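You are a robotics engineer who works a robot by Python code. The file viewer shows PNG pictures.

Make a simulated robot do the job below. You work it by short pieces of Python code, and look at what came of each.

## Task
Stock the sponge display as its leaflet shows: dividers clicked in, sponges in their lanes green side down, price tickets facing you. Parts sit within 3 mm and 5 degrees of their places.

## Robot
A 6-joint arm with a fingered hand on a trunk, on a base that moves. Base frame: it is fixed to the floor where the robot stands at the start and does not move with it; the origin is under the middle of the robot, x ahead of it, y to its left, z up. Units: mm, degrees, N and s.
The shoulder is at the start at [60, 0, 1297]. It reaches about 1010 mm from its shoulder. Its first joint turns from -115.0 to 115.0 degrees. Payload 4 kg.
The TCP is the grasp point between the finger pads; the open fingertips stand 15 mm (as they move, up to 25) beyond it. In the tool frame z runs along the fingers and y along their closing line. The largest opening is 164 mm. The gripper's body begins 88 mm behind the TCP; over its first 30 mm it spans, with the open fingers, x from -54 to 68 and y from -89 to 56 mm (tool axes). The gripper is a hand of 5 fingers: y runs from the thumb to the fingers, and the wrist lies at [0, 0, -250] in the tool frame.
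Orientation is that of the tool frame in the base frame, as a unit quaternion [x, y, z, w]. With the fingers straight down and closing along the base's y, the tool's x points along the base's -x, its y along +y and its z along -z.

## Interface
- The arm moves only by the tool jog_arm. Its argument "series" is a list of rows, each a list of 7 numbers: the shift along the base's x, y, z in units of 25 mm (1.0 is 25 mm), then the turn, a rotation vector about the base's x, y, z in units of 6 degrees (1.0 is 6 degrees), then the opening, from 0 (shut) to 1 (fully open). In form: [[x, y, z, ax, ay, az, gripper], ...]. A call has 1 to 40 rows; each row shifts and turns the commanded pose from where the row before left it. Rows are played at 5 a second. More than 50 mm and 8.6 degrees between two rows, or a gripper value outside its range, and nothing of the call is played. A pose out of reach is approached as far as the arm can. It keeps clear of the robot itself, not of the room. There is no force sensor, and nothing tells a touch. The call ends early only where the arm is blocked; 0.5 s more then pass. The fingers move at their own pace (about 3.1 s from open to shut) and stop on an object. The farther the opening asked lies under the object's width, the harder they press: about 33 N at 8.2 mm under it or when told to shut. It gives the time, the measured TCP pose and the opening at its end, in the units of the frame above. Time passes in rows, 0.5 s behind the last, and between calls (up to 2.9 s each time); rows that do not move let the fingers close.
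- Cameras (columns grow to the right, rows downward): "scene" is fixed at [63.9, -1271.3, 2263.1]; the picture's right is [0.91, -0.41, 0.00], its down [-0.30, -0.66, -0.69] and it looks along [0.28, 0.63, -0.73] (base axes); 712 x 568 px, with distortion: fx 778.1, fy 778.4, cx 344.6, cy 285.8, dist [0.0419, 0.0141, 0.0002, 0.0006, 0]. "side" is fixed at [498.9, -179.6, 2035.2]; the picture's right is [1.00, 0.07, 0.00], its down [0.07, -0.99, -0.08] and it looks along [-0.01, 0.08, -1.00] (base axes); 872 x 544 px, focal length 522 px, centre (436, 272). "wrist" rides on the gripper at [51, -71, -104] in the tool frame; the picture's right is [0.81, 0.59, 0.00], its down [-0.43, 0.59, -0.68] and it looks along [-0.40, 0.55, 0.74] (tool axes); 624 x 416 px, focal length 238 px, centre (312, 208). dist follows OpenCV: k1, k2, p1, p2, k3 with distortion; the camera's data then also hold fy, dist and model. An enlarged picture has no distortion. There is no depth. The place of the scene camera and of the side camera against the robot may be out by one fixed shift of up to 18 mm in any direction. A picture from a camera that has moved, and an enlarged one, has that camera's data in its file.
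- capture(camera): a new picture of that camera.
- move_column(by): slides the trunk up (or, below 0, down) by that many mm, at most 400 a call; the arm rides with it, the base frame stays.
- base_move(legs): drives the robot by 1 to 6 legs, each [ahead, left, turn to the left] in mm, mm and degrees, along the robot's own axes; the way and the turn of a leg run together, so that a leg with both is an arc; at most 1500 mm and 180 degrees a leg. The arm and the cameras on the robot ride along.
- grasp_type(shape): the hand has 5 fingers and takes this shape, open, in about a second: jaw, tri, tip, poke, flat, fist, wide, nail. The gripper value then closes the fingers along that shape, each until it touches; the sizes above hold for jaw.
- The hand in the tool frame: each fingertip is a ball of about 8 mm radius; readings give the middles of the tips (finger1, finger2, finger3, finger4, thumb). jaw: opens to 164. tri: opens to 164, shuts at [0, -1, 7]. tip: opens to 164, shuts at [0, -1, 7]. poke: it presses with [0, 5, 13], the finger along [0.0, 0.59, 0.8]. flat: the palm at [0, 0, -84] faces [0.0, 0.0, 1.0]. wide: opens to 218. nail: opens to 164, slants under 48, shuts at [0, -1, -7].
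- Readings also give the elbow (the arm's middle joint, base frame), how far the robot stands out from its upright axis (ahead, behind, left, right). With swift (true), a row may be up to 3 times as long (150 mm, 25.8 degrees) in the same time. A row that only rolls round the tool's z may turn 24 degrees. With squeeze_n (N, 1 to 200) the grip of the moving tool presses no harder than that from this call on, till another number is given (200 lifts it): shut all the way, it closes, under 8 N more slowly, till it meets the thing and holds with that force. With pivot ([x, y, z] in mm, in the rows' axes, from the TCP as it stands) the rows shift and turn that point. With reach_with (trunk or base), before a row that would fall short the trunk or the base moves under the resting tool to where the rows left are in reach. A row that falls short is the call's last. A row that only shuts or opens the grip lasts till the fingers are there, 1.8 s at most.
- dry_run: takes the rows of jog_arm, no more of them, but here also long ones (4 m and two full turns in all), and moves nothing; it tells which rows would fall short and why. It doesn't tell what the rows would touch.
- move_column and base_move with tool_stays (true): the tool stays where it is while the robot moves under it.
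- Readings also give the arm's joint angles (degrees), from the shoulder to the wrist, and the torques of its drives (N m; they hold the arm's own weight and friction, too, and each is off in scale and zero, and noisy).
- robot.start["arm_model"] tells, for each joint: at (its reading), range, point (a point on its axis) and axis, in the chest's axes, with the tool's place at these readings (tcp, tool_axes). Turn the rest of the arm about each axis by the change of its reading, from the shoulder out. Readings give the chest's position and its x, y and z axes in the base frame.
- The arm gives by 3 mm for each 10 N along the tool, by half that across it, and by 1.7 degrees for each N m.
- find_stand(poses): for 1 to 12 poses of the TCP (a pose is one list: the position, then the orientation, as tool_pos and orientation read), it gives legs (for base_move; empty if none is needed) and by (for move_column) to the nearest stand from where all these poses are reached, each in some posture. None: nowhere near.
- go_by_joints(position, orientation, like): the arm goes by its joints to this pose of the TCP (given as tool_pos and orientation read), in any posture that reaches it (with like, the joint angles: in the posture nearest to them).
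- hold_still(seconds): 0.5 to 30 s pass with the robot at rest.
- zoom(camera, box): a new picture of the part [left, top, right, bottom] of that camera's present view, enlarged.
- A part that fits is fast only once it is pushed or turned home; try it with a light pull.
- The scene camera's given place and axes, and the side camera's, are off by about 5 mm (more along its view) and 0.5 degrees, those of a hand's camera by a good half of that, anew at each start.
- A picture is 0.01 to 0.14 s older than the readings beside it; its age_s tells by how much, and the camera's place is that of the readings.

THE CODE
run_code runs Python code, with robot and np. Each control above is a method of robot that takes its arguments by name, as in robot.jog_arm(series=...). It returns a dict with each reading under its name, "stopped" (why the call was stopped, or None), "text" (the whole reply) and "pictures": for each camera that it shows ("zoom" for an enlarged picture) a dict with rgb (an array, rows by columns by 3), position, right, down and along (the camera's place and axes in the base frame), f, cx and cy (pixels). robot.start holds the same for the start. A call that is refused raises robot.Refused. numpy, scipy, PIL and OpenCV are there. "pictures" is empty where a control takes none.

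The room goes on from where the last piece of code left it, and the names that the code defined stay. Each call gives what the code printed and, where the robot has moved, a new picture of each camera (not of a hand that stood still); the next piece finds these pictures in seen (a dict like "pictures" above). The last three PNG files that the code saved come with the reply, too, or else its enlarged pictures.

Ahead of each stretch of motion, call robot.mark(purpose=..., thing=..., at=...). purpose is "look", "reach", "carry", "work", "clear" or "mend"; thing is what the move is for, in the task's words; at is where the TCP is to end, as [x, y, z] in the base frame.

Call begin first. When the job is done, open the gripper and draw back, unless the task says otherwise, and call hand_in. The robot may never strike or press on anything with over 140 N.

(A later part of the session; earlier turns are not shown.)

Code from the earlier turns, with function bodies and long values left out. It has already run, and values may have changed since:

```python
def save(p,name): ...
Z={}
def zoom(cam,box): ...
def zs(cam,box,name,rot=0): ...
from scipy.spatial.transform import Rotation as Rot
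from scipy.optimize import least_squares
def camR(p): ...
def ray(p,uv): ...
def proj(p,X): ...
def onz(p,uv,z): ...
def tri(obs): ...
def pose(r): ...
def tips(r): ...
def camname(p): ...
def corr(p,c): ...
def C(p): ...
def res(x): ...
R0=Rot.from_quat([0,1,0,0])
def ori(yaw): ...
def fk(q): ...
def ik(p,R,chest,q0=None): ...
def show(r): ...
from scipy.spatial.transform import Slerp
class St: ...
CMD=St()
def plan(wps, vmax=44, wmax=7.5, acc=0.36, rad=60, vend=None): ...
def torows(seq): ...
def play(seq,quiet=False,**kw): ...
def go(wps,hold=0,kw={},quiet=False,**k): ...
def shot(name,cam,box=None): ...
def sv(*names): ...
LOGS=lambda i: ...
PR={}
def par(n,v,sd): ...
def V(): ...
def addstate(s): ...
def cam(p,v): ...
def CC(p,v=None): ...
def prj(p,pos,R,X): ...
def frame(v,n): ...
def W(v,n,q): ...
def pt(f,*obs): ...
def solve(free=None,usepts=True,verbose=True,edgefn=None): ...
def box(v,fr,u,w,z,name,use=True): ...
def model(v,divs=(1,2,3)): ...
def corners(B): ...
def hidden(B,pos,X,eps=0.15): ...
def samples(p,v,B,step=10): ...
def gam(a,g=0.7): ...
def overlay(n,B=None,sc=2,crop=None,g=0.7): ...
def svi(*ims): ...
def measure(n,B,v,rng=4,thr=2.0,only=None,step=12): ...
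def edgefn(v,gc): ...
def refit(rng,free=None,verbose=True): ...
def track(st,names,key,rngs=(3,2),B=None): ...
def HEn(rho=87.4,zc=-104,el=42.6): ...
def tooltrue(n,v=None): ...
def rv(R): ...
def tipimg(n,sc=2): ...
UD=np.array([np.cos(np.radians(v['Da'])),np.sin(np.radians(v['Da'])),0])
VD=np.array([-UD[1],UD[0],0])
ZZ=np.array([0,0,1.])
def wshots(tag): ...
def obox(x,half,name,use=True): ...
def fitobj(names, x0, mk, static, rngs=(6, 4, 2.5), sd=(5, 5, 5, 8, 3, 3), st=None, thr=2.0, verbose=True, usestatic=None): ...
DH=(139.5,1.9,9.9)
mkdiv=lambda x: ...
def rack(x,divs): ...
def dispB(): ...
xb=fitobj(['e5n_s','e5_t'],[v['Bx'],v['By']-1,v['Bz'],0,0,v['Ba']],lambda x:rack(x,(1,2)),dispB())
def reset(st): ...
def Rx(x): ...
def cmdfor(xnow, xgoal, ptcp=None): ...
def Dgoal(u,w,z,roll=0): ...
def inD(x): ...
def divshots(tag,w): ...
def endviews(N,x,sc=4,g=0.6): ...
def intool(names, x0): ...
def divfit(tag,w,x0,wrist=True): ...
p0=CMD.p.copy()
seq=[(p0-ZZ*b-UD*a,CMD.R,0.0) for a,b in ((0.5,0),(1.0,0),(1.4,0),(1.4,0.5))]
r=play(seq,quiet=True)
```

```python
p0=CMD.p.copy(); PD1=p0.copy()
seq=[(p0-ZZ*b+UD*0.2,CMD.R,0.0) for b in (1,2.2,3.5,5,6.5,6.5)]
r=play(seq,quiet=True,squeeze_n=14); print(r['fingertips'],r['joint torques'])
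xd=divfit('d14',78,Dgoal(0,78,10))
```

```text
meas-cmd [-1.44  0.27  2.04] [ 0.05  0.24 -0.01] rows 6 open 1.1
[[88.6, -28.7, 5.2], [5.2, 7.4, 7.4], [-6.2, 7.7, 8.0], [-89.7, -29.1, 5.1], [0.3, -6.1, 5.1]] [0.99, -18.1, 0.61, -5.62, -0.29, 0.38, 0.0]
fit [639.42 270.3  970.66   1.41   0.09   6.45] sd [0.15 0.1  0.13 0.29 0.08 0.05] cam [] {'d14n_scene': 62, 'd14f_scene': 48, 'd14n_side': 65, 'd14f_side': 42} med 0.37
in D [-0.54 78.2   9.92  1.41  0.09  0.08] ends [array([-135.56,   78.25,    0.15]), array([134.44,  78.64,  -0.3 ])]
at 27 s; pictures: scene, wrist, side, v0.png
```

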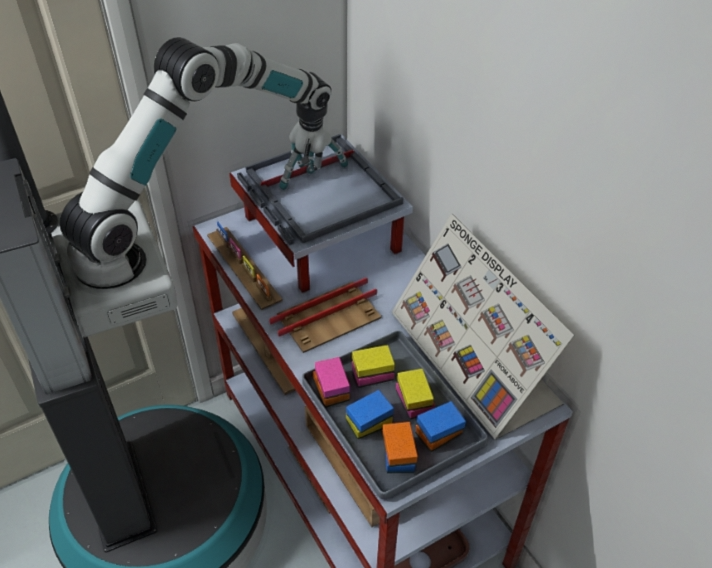

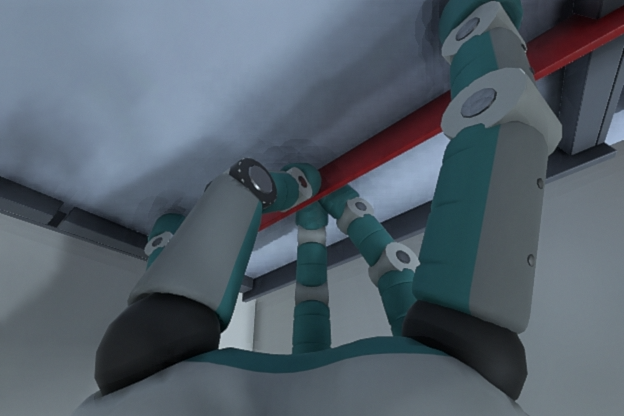

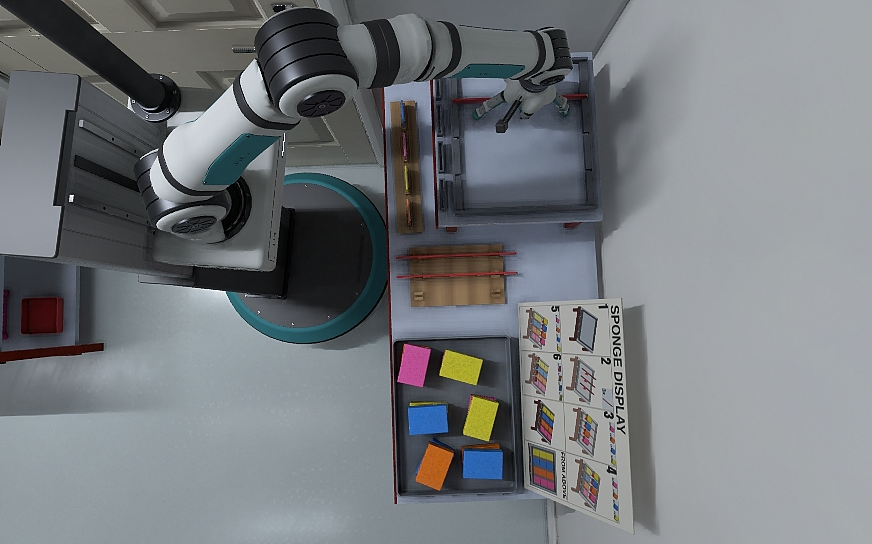

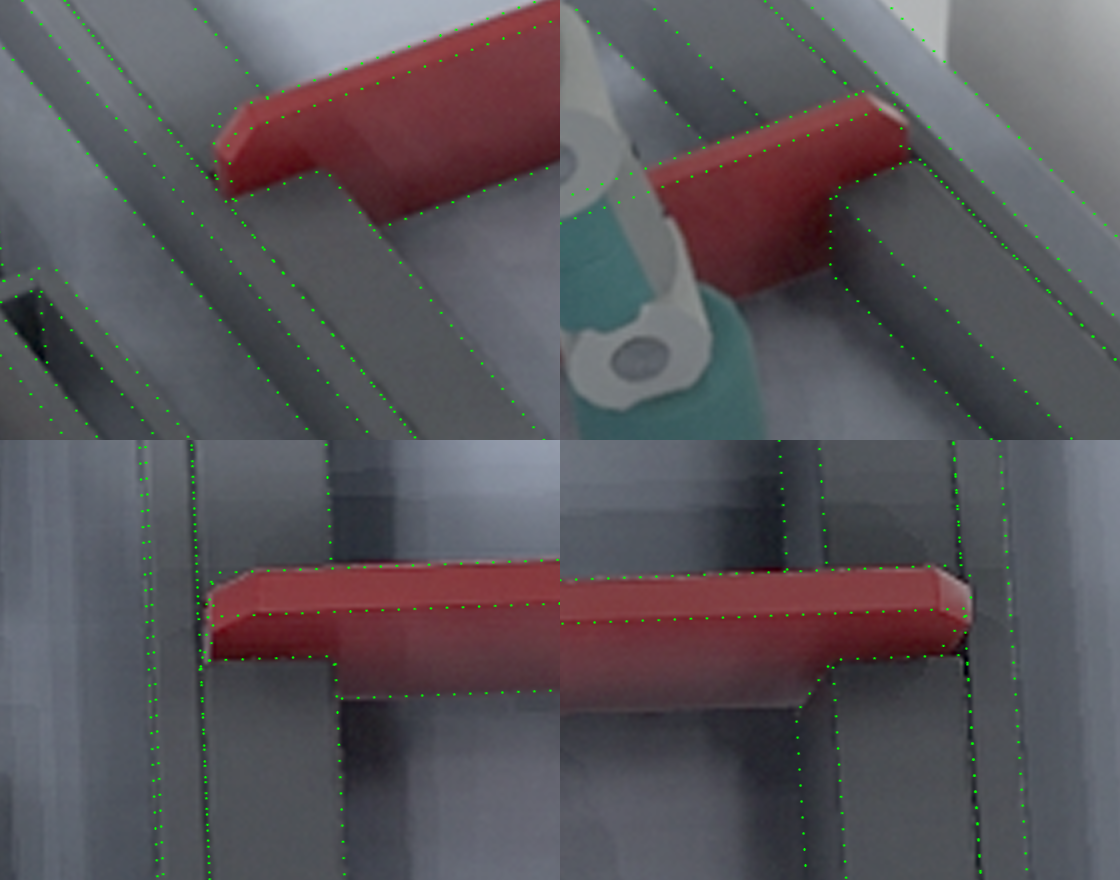

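```python
seq=[(PD1+ZZ*b+UD*0.2,CMD.R,0.0) for b in (-4,-2,-0.5,0.7,1.5)]
r=play(seq,quiet=True); print(r['fingertips'],r['joint torques'])
xd=divfit('d15',78,Dgoal(0,78,11))
```

```text
meas-cmd [-0.74  1.07 -4.06] [-0.07  0.35 -0.  ] rows 5 open 0.3
[[88.6, -28.7, 5.2], [6.3, 8.3, 7.5], [-6.2, 9.0, 7.8], [-89.7, -29.1, 5.1], [0.3, -6.1, 5.1]] [1.76, -26.48, 0.9, -9.32, -0.34, 0.65, 0.03]
fit [639.43 270.22 970.8    1.3    0.07   6.43] sd [0.15 0.09 0.12 0.26 0.07 0.05] cam [] {'d15n_scene': 73, 'd15f_scene': 62, 'd15n_side': 64, 'd15f_side': 43} med 0.36
in D [-0.54 78.11 10.06  1.3   0.07  0.07] ends [array([-135.55,   78.18,    0.22]), array([134.45,  78.49,  -0.09])]
at 28 s; pictures: scene, wrist, side, v0.png
```

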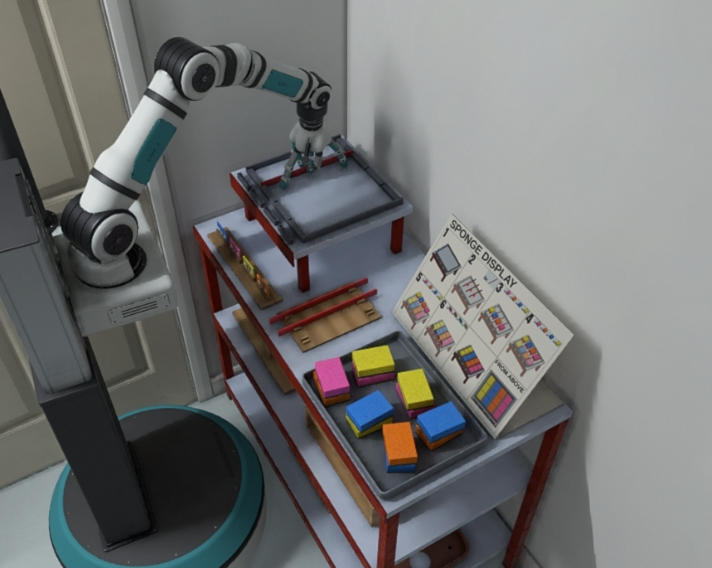

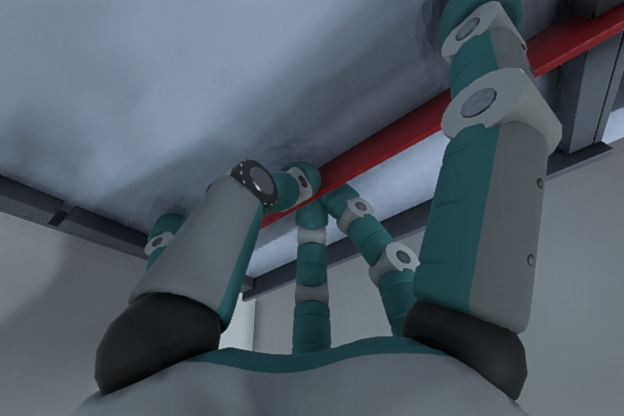

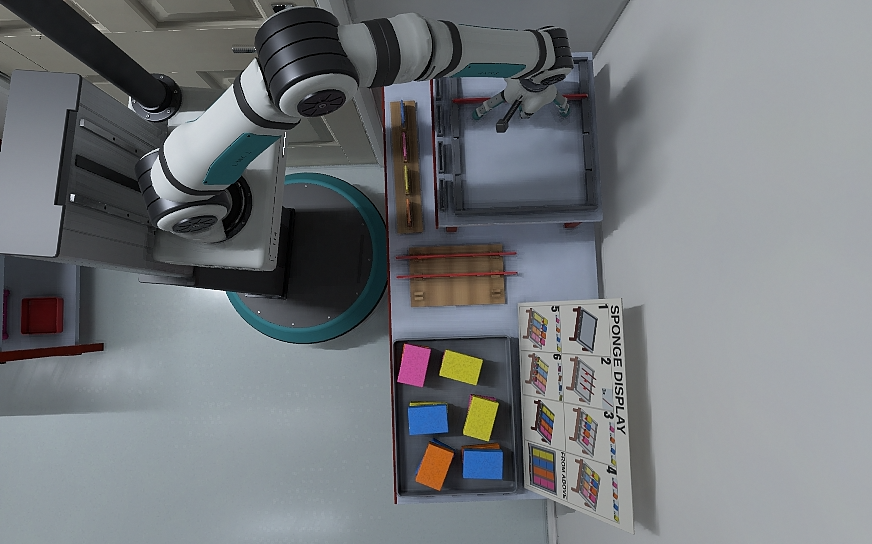

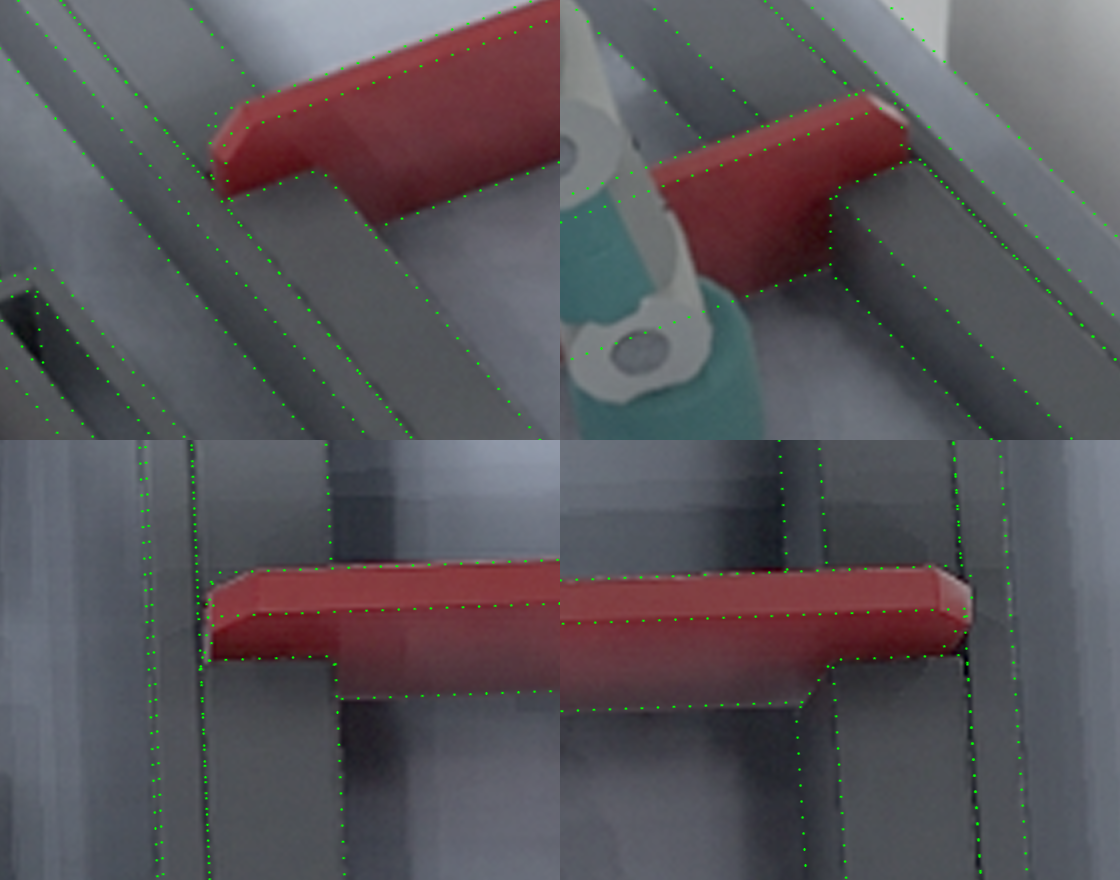

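```python
DIVS=[xd.copy()]
robot.mark(purpose='clear',thing='divider',at=[float(x) for x in PD1+ZZ*60])
pn=PD1-ZZ*1.0
seq=[(pn,CMD.R,14/164),(pn,CMD.R,20/164),(pn+ZZ*4,CMD.R,28/164),(pn+ZZ*14,CMD.R,28/164)]
CMD.p0=CMD.p.copy();Rk=CMD.R
r=play(seq,quiet=True); print(r['fingertips'])
rackp=lambda u,w,z: xb[:3]+Rx(xb).apply([u,w,z])
g2=rackp(0,0.2,20); robot.mark(purpose='reach',thing='divider',at=[float(x) for x in g2])
RL=Rot.from_euler('z',xb[5],degrees=True)*Rot.from_euler('x',8.3,degrees=True)*R0
r=go([(pn+[-5,-15,65],None,28),([g2[0]+8,g2[1]-25,1040],RL,28),(g2+[0,-3,45],RL,28)],rad=[40,60],vmax=42,acc=0.33)
st=wshots('w16')
```

```text
meas-cmd [-0.64 -0.11 -1.16] [-0.06  0.24 -0.01] rows 4 open 28.8
[[112.3, -36.2, -11.7], [12.7, 17.6, 6.1], [-12.4, 17.9, 6.1], [-112.7, -37.1, -10.8], [0.3, -21.1, 5.7]]
t 34.0 pos [538.1 -99.5 870.9] rot [8.37 0.57 6.42] open 29.1 stopped None
  tips [[112.3, -36.2, -11.7], [12.7, 17.6, 6.1], [-12.4, 17.9, 6.1], [-112.7, -37.1, -10.8], [0.3, -21.1, 5.7]]
  q [14.1, 38.7, 0.0, 113.2, 15.0, 32.0, -123.6] tau [0.52, -18.91, 0.56, -5.03, 0.15, 0.03, -0.08] chest [22.7, -18.4, 1207.2]
  meas-cmd [-2.35 -1.64 -2.79] [0.08 0.11 0.16] rows 16 open 29.1
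at 34 s; pictures: scene, wrist, side, 143_zoom.png, 144_zoom.png, 145_zoom.png
```

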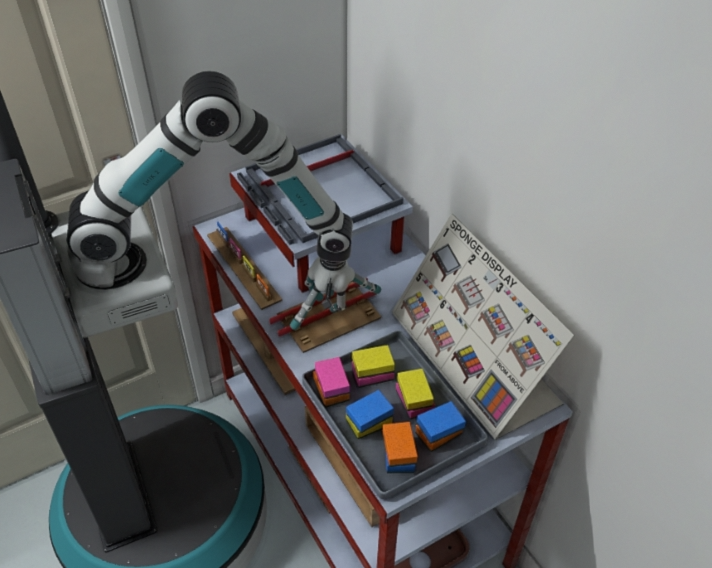

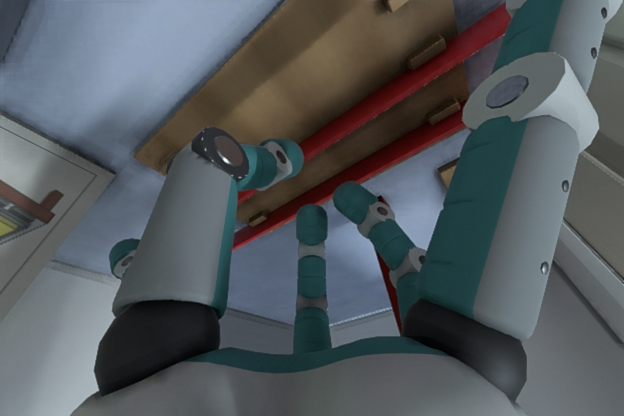

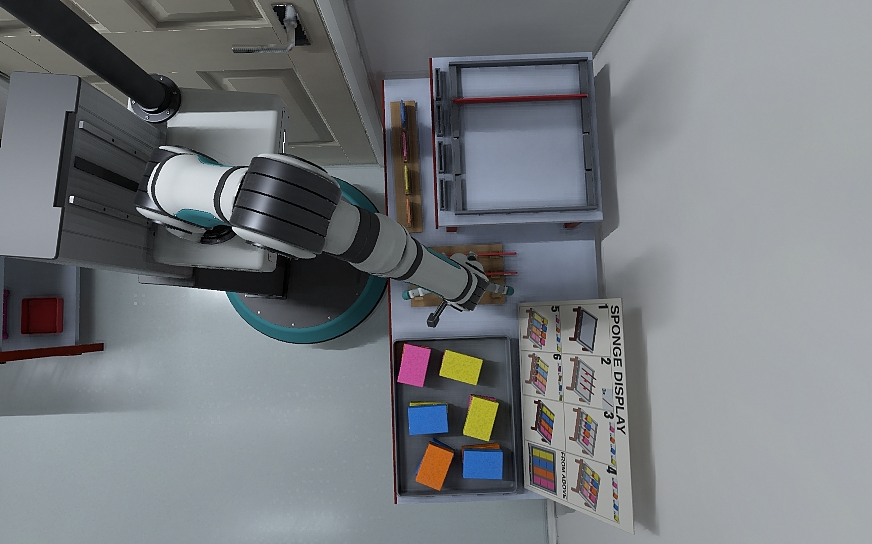

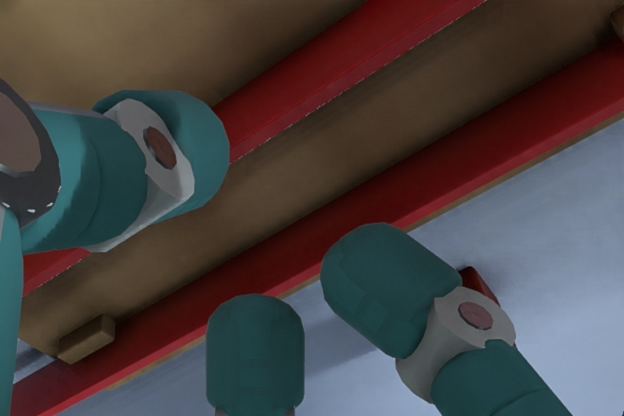

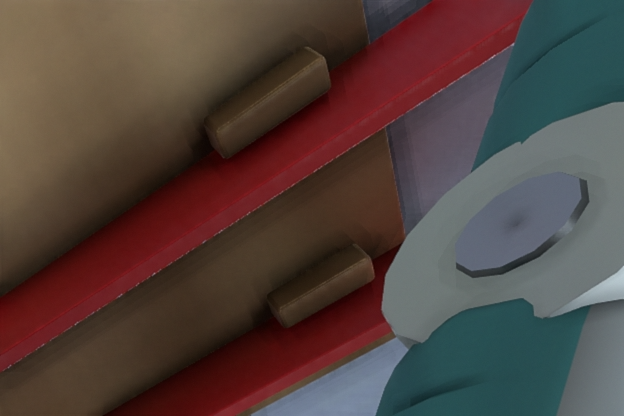

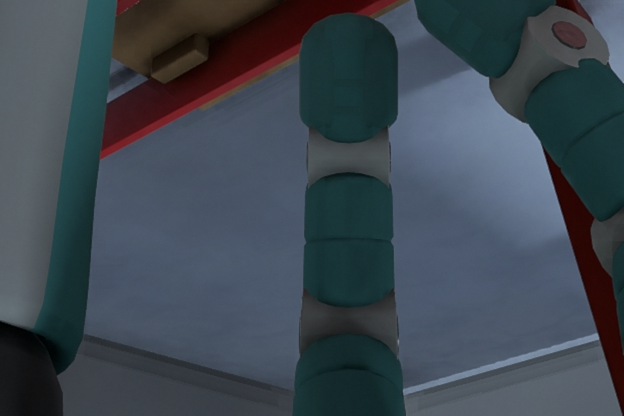

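```python
def locate(tag,B,names=None,rngs=(3,2),rngz=(5,3,2)):
    st=Z[tag]['st']; 
    def run(names,rngs):
        for rng in rngs:
            v=V();Cn=corners(B);E={n:measure(n,B,v,rng=rng) for n in names}
            def res(x):
                vv=dict(v);vv.update({f'n{st}_{i}':x[i] for i in range(6)});r=[x/np.array([.5,.5,.5,.05,.05,.05])]
                for n,e in E.items():
                    X=Cn[e['I'],e['A']]*(1-e['t'])+Cn[e['I'],e['C']]*e['t']
                    r.append(((prj(Z[n],*cam(Z[n],vv),X)[0]-e['m'])*e['nr']).sum(1)*e['w']/0.7)
                r=np.concatenate(r); r[6:]=np.sign(r[6:])*np.sqrt(np.log1p(r[6:]**2)); return r
            s=least_squares(res,[v[f'n{st}_{i}'] for i in range(6)])
            for i in range(6): PR[f'n{st}_{i}'][0]=s.x[i]
        return s
    run([tag],rngs); s=run(names or [tag+k for k in 'abc'],rngz)
    p,R=tooltrue(tag); print('cam corr',s.x,'n',len(s.fun),'med',np.median(abs(s.fun)).round(2),'true-cmd',p-CMD.p,rv(R)-rv(CMD.R)); return p,R
pt_,Rt_=locate('w16',rack(xb,(1,2))+dispB())
svi(np.hstack([overlay('w16'+k,rack(xb,(1,2)),sc=1) for k in 'ab']))
```

```text
cam corr [ 0.66 -1.1   0.9   0.13 -0.03  0.01] n 584 med 0.48 true-cmd [-1.17 -2.07 -1.53] [0.13 0.1  0.08]
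at 34 s; pictures: v0.png
```

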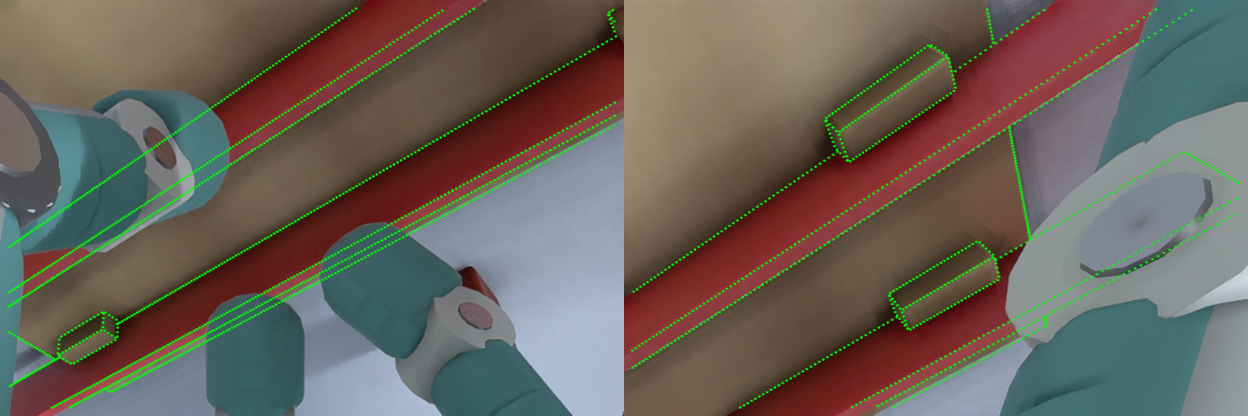

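```python
tgt=rackp(-19,0.2-1.2,20.0); off=pt_-CMD.p; print(tgt)
robot.mark(purpose='reach',thing='divider',at=[float(x) for x in tgt])
seq=plan([(tgt-off+ZZ*16,RL,20),(tgt-off,RL,20)],vmax=16,acc=0.45,rad=10)
seq+=[(seq[-1][0],seq[-1][1],0.0)]*2
r=play(seq,squeeze_n=8)
st=wshots('w17'); shot('e17_s','scene',[265,265,395,365]); shot('e17_t','side',[385,235,530,325])
xb2=fitobj(['e17_s','e17_t'],xb,lambda x:rack(x,(1,)),dispB())
xd=fitobj(['e17_s','e17_t'],[*rackp(0,0,10.5),-3,0,6.3],mkdiv,rack(xb2,(1,))+dispB(),rngs=(8,5,3,2))
B=mkdiv(xd)+rack(xb2,(1,))
svi(overlay('e17_s',B,sc=2),overlay('e17_t',B,sc=1),gam(Z['w17a']['rgb']))
```

```text
[521.7  -98.13 828.66]
t 37.1 pos [519.9 -97.1 829.7] rot [8.37 0.57 6.42] open 2.2 stopped None
  tips [[99.8, -31.6, -0.9], [6.7, 6.9, 7.0], [-6.2, 7.8, 6.7], [-100.6, -31.9, 0.0], [0.0, -7.8, 4.9]]
  q [14.4, 43.1, 0.0, 114.9, 18.1, 26.2, -127.4] tau [0.24, -18.63, 0.71, -4.14, 0.06, 0.17, -0.07] chest [22.6, -18.5, 1207.2]
  meas-cmd [-2.97 -1.04 -0.49] [0.08 0.11 0.16] rows 7 open 2.2
fit [540.6  -95.06 808.05   0.24  -0.     6.42] sd [0.04 0.03 0.08 0.07 0.05 0.02] cam [] {'e17_s': 277, 'e17_t': 284} med 0.33
fit [540.69 -95.28 820.68   3.68   0.68   6.5 ] sd [0.2  0.11 0.18 0.31 0.1  0.06] cam [] {'e17_s': 92, 'e17_t': 61} med 0.42
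at 37 s; pictures: scene, wrist, side, v0.png, v1.png, v2.png
```

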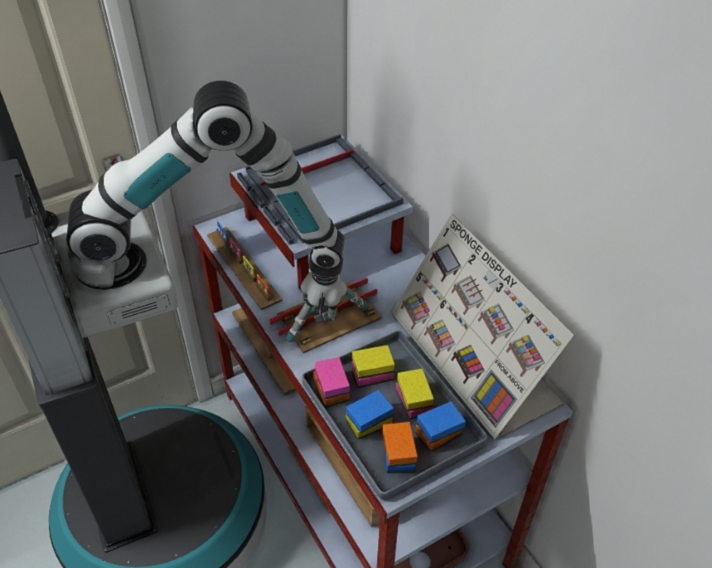

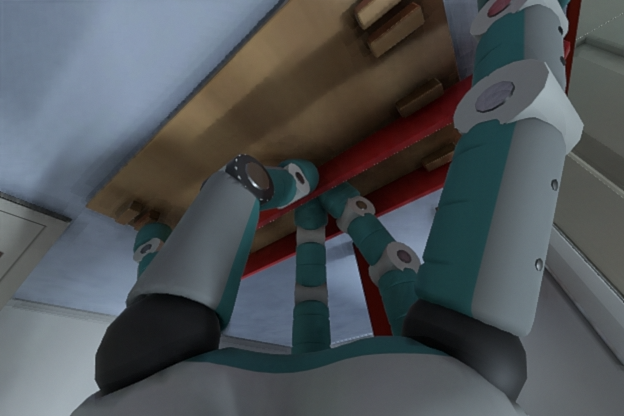

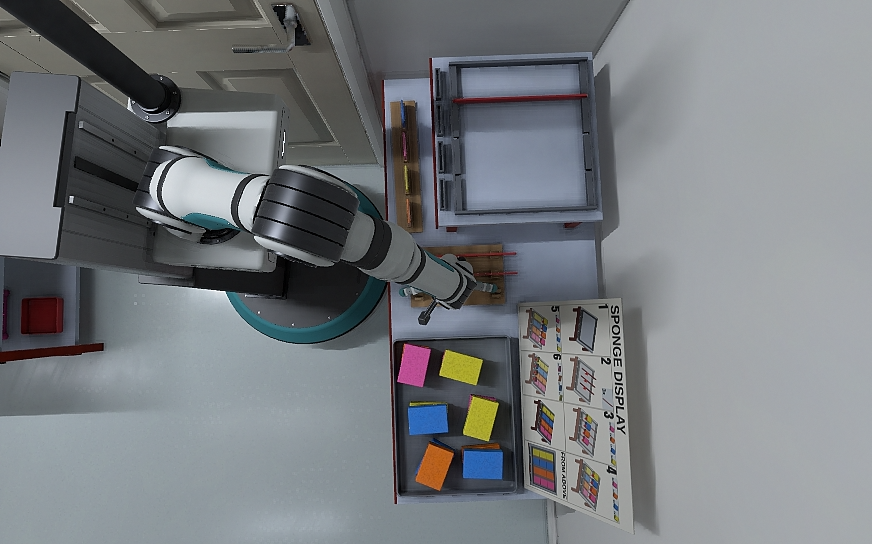

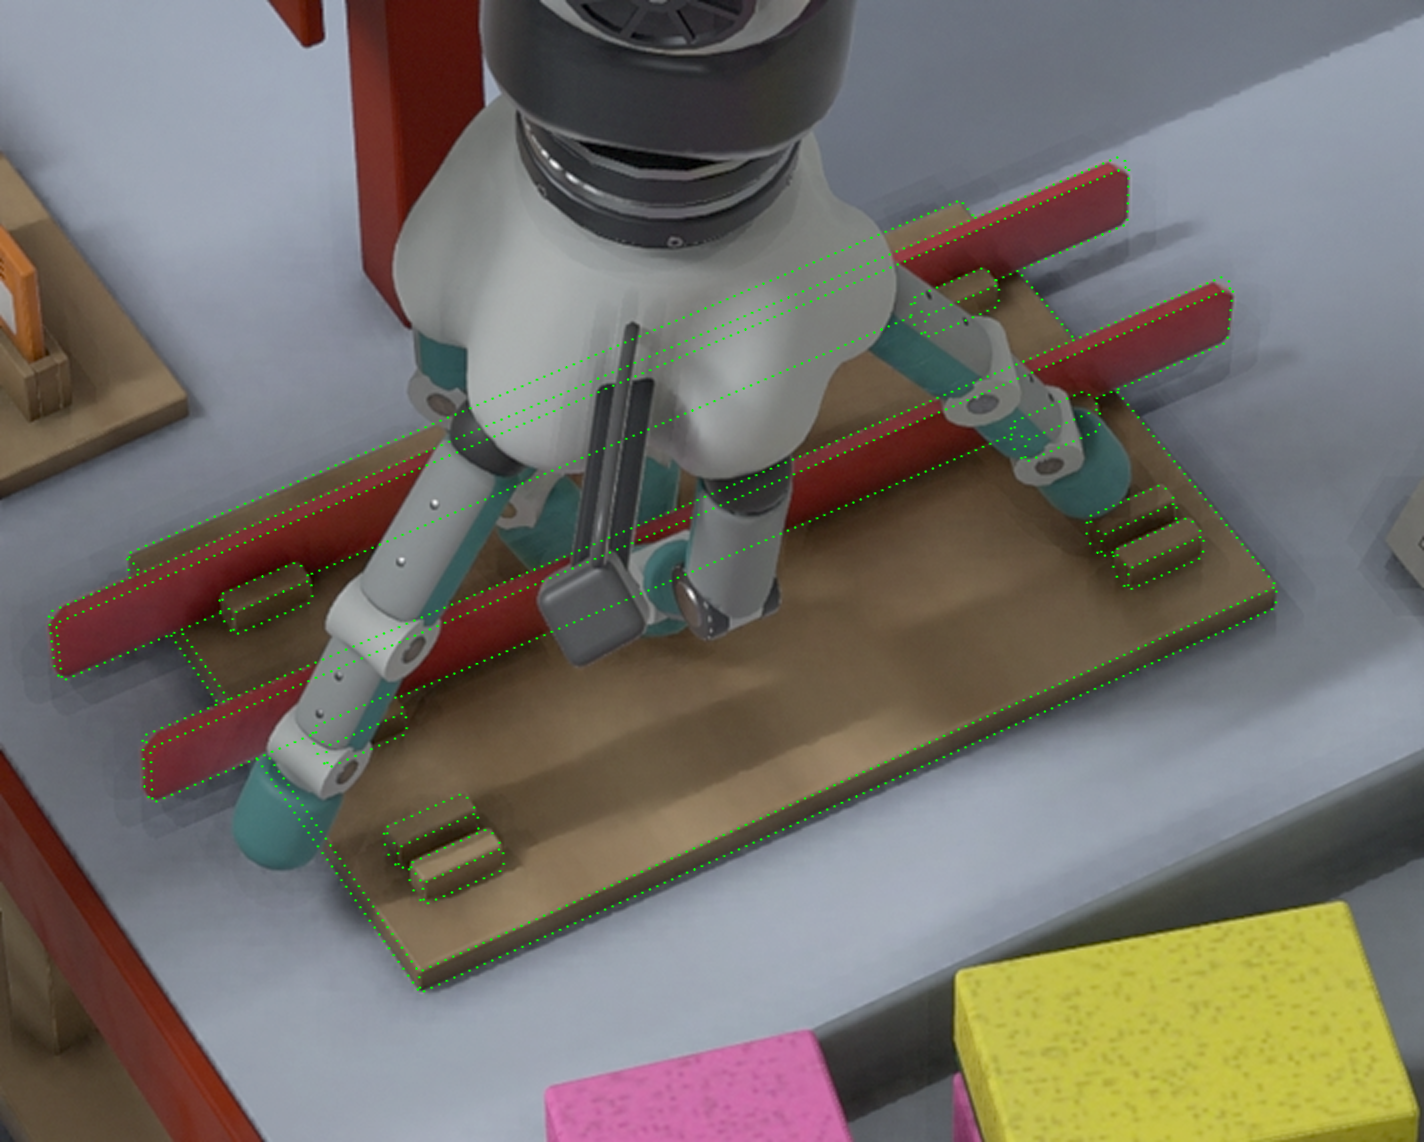

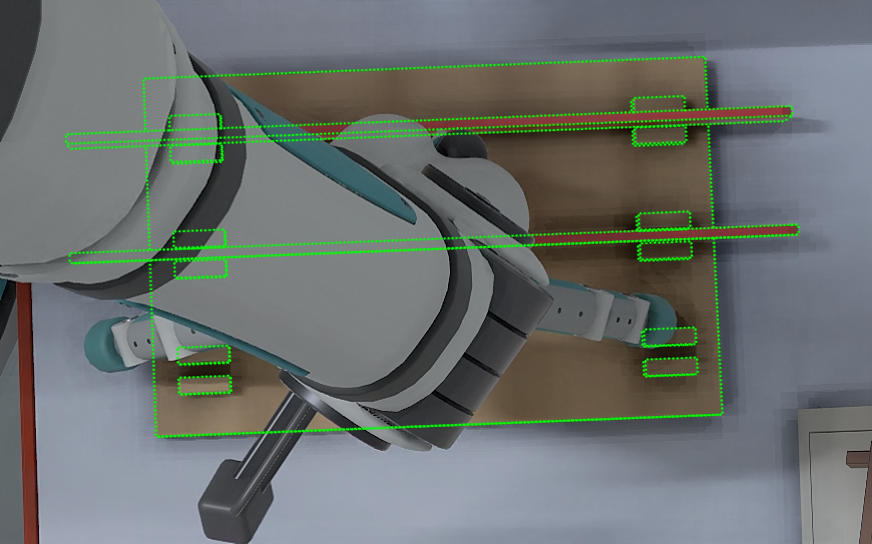

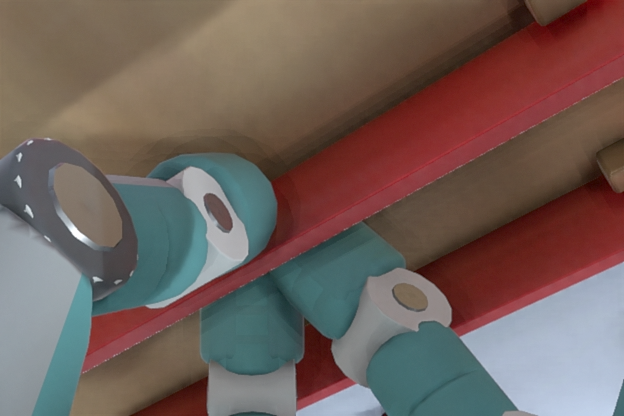

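```python
xb=xb2.copy(); xb[2]=808.3; xb[3:5]=0
goal=Dgoal(-0.2,0,31,0); pc,Rc=cmdfor(xd,goal); print(pc,rv(Rc))
robot.mark(purpose='carry',thing='divider',at=[float(x) for x in pc-ZZ*20])
p0=CMD.p.copy()
seq=[(p0+[0,0,z],CMD.R,0.0) for z in (3,9,20)]
keep=(CMD.p,CMD.R); CMD.p=seq[-1][0]
seq+=plan([([p0[0]+8,p0[1]-4,1045],None,0),([pc[0],pc[1],1045],Rc,0),(pc,Rc,0)],rad=[55,35],vmax=40,acc=0.4,vend=0.22)
CMD.p=keep[0]; seq+=[seq[-1]]
r=play(seq)
def dispB(): return [b for b in model(V(),()) if b['name'][:3] not in('boa','blk','div')]+[obox(x,DH,f'set{i}') for i,x in enumerate(DIVS)]
xd=divfit('d18',0,goal-[0,0,2,0,0,0])
```

```text
[ 630.43  192.44 1000.95] [ 4.66 -0.44  6.21]
t 41.5 pos [ 629.5  192.  1000.5] rot [ 4.7  -0.46  6.31] open 2.9 stopped None
  tips [[89.0, -29.1, 4.5], [5.7, 7.3, 6.8], [-6.2, 7.8, 6.7], [-88.9, -29.0, 5.7], [0.0, -7.8, 4.9]]
  q [-19.0, 35.6, 0.0, 92.7, 5.9, 50.0, -81.1] tau [0.39, -20.8, 0.57, -8.3, 0.04, -0.07, -0.02] chest [23.0, -18.7, 1207.1]
  meas-cmd [-0.93 -0.44 -0.45] [ 0.04 -0.02  0.09] rows 20 open 2.9
fit [650.29 193.14 991.78   1.84  -0.36   6.63] sd [0.15 0.07 0.1  0.21 0.07 0.04] cam [] {'d18n_scene': 75, 'd18f_scene': 78, 'd18n_side': 53, 'd18f_side': 66} med 0.36
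in D [ 1.7   0.3  31.04  1.84 -0.36  0.26] ends [array([-133.23,    0.01,   20.2 ]), array([136.76,   1.25,  21.89])]
at 41 s; pictures: scene, wrist, side, v0.png
```

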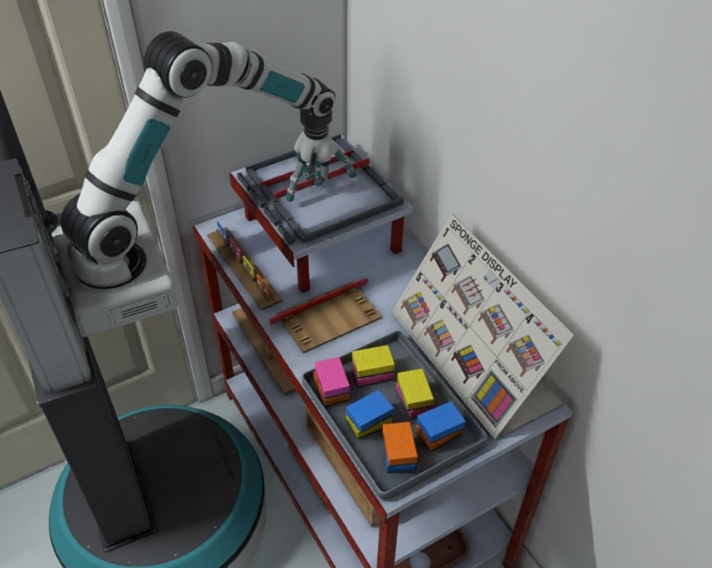

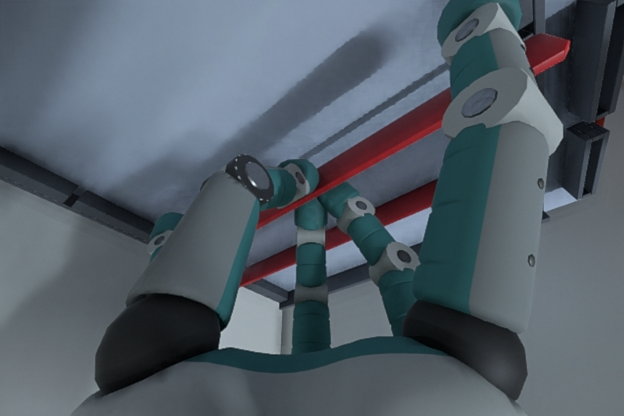

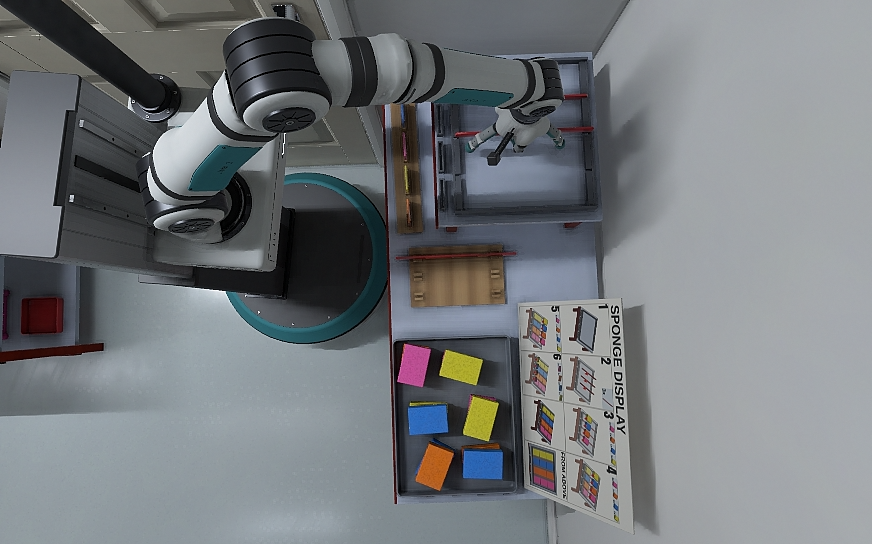

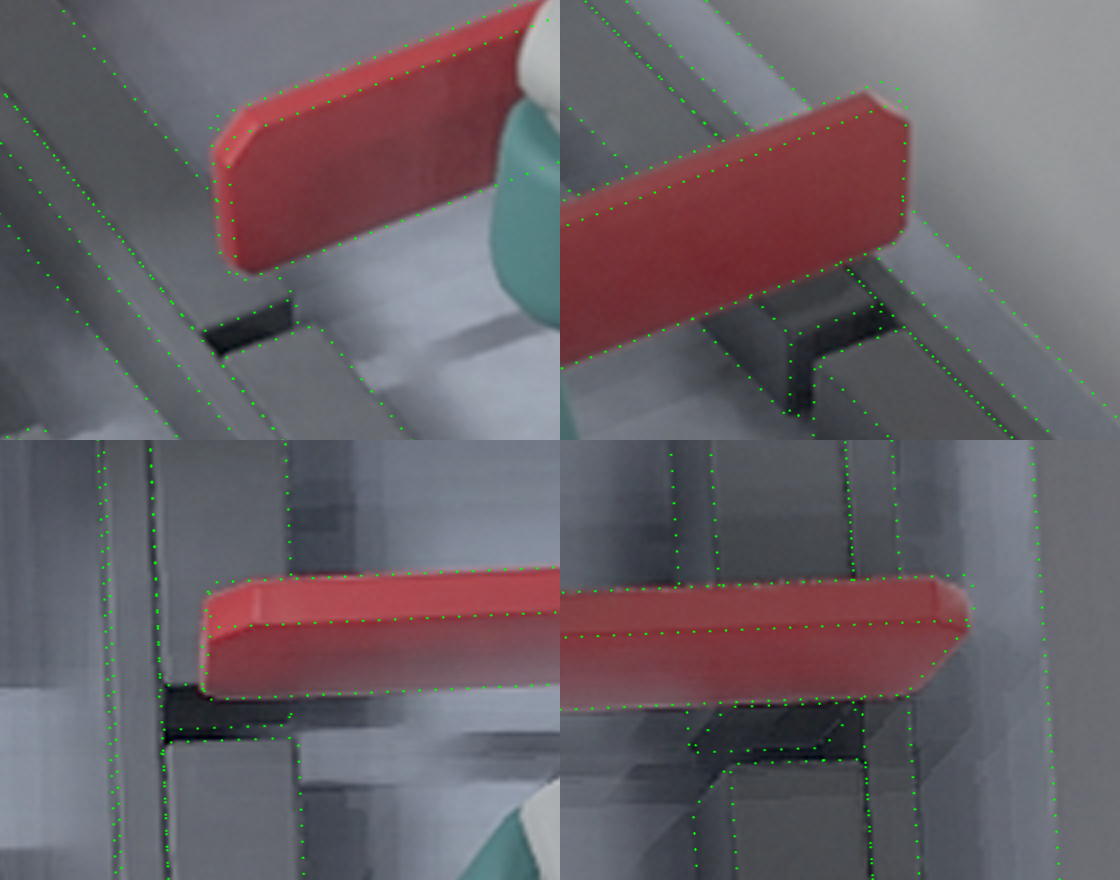

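```python
def trim(xnow,goal,fr=(0.35,0.7,0.9,1,1),g=0.0,**kw):
    pc,Rc=cmdfor(xnow,goal); sl=Slerp([0,1],Rot.concatenate([CMD.R,Rc])); p0=CMD.p.copy()
    r=play([(p0+(pc-p0)*f,sl(f),g) for f in fr],quiet=True,**kw); print(r['fingertips'],r['joint torques']); return r
goal=Dgoal(-0.2,0,22.9,0.3); trim(xd,goal)
xd=divfit('d19',0,goal)
```

```text
meas-cmd [ 0.9   0.14 -0.7 ] [-0.    0.07  0.14] rows 5 open 2.9
[[89.0, -29.1, 4.5], [5.7, 7.6, 6.6], [-6.2, 7.8, 6.7], [-88.9, -29.0, 5.7], [0.0, -7.8, 4.9]] [0.44, -21.12, 0.74, -8.13, 0.04, -0.06, -0.01]
fit [649.27 193.78 983.57   0.21   0.06   6.51] sd [0.14 0.06 0.09 0.19 0.06 0.03] cam [] {'d19n_scene': 79, 'd19f_scene': 81, 'd19n_side': 49, 'd19f_side': 67} med 0.31
in D [ 0.77  1.05 22.83  0.21  0.06  0.14] ends [array([-134.24,    0.76,   12.96]), array([135.75,   1.42,  12.69])]
at 43 s; pictures: scene, wrist, side, v0.png
```

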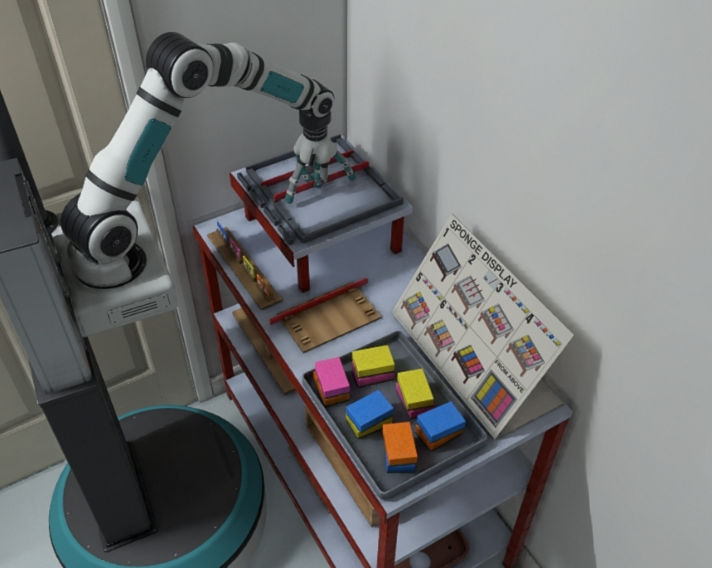

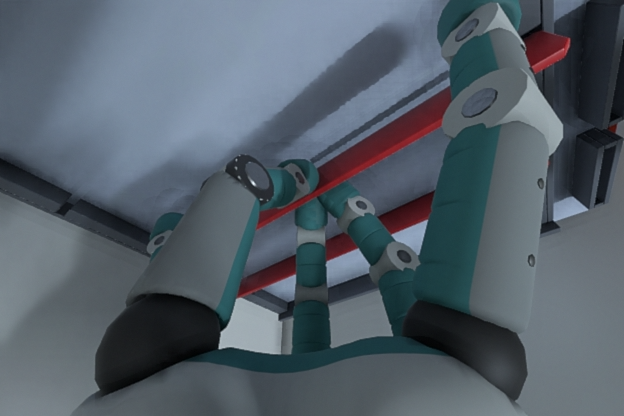

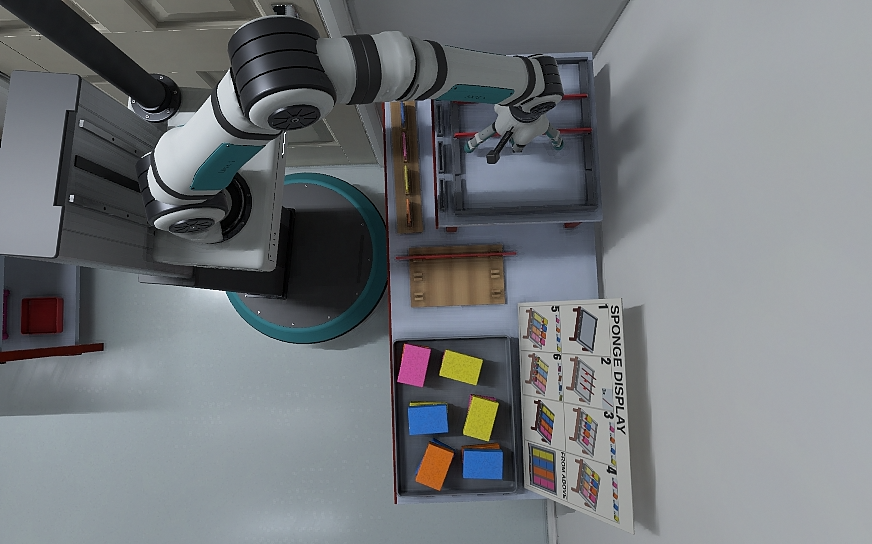

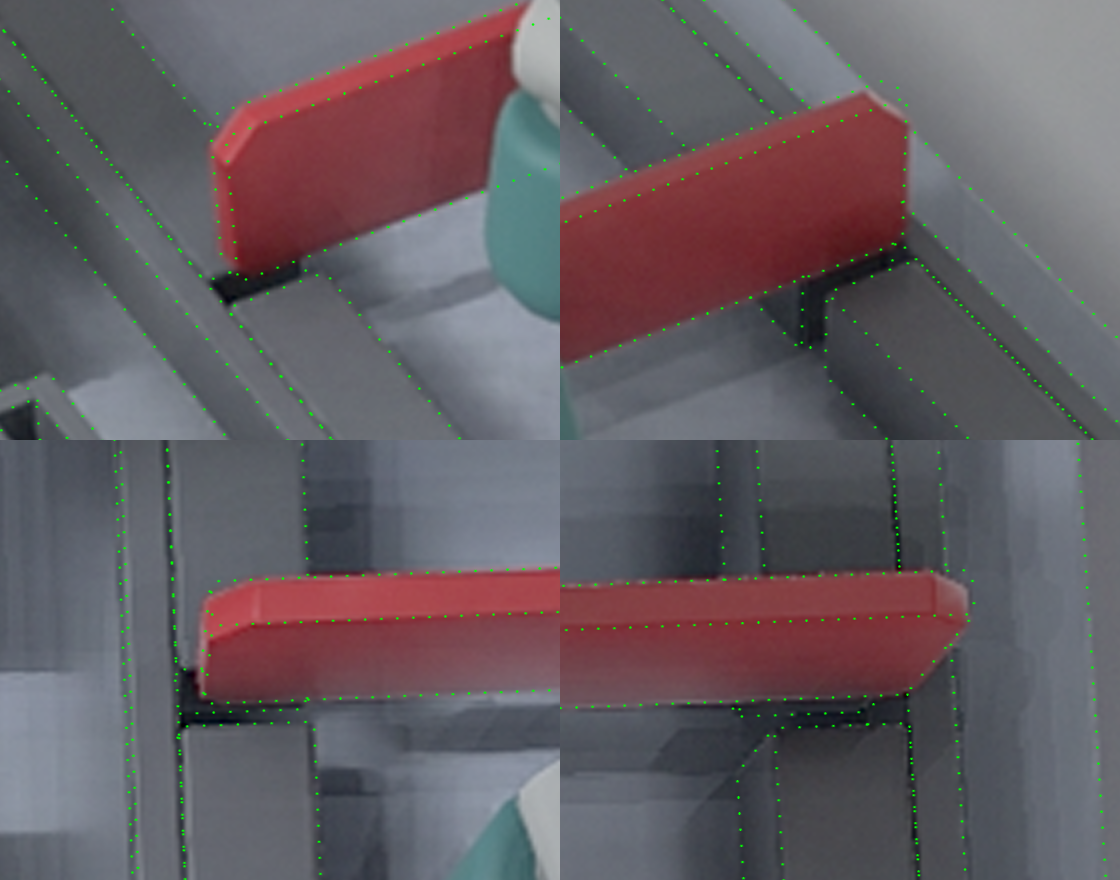

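```python
goal=Dgoal(-0.1,0.25,22.2,0.2); trim(xd,goal,fr=(0.5,1,1))
xd=divfit('d20',0,goal)
```

```text
meas-cmd [-0.22  0.38 -0.76] [-0.    0.13  0.28] rows 3 open 2.0
[[89.0, -29.1, 4.5], [6.4, 6.6, 6.4], [-6.3, 6.7, 6.7], [-88.9, -29.0, 5.7], [0.3, -7.8, 6.2]] [0.32, -20.65, 0.71, -8.5, 0.0, 0.06, -0.01]
fit [647.59 193.03 983.07   1.5   -0.27   7.05] sd [0.2  0.07 0.09 0.2  0.07 0.04] cam [] {'d20n_scene': 75, 'd20f_scene': 79, 'd20n_side': 47, 'd20f_side': 66} med 0.31
in D [-0.99  0.5  22.33  1.5  -0.27  0.68] ends [array([-135.94,   -0.84,   11.69]), array([134.04,   2.36,  12.97])]
at 44 s; pictures: scene, wrist, side, v0.png
```

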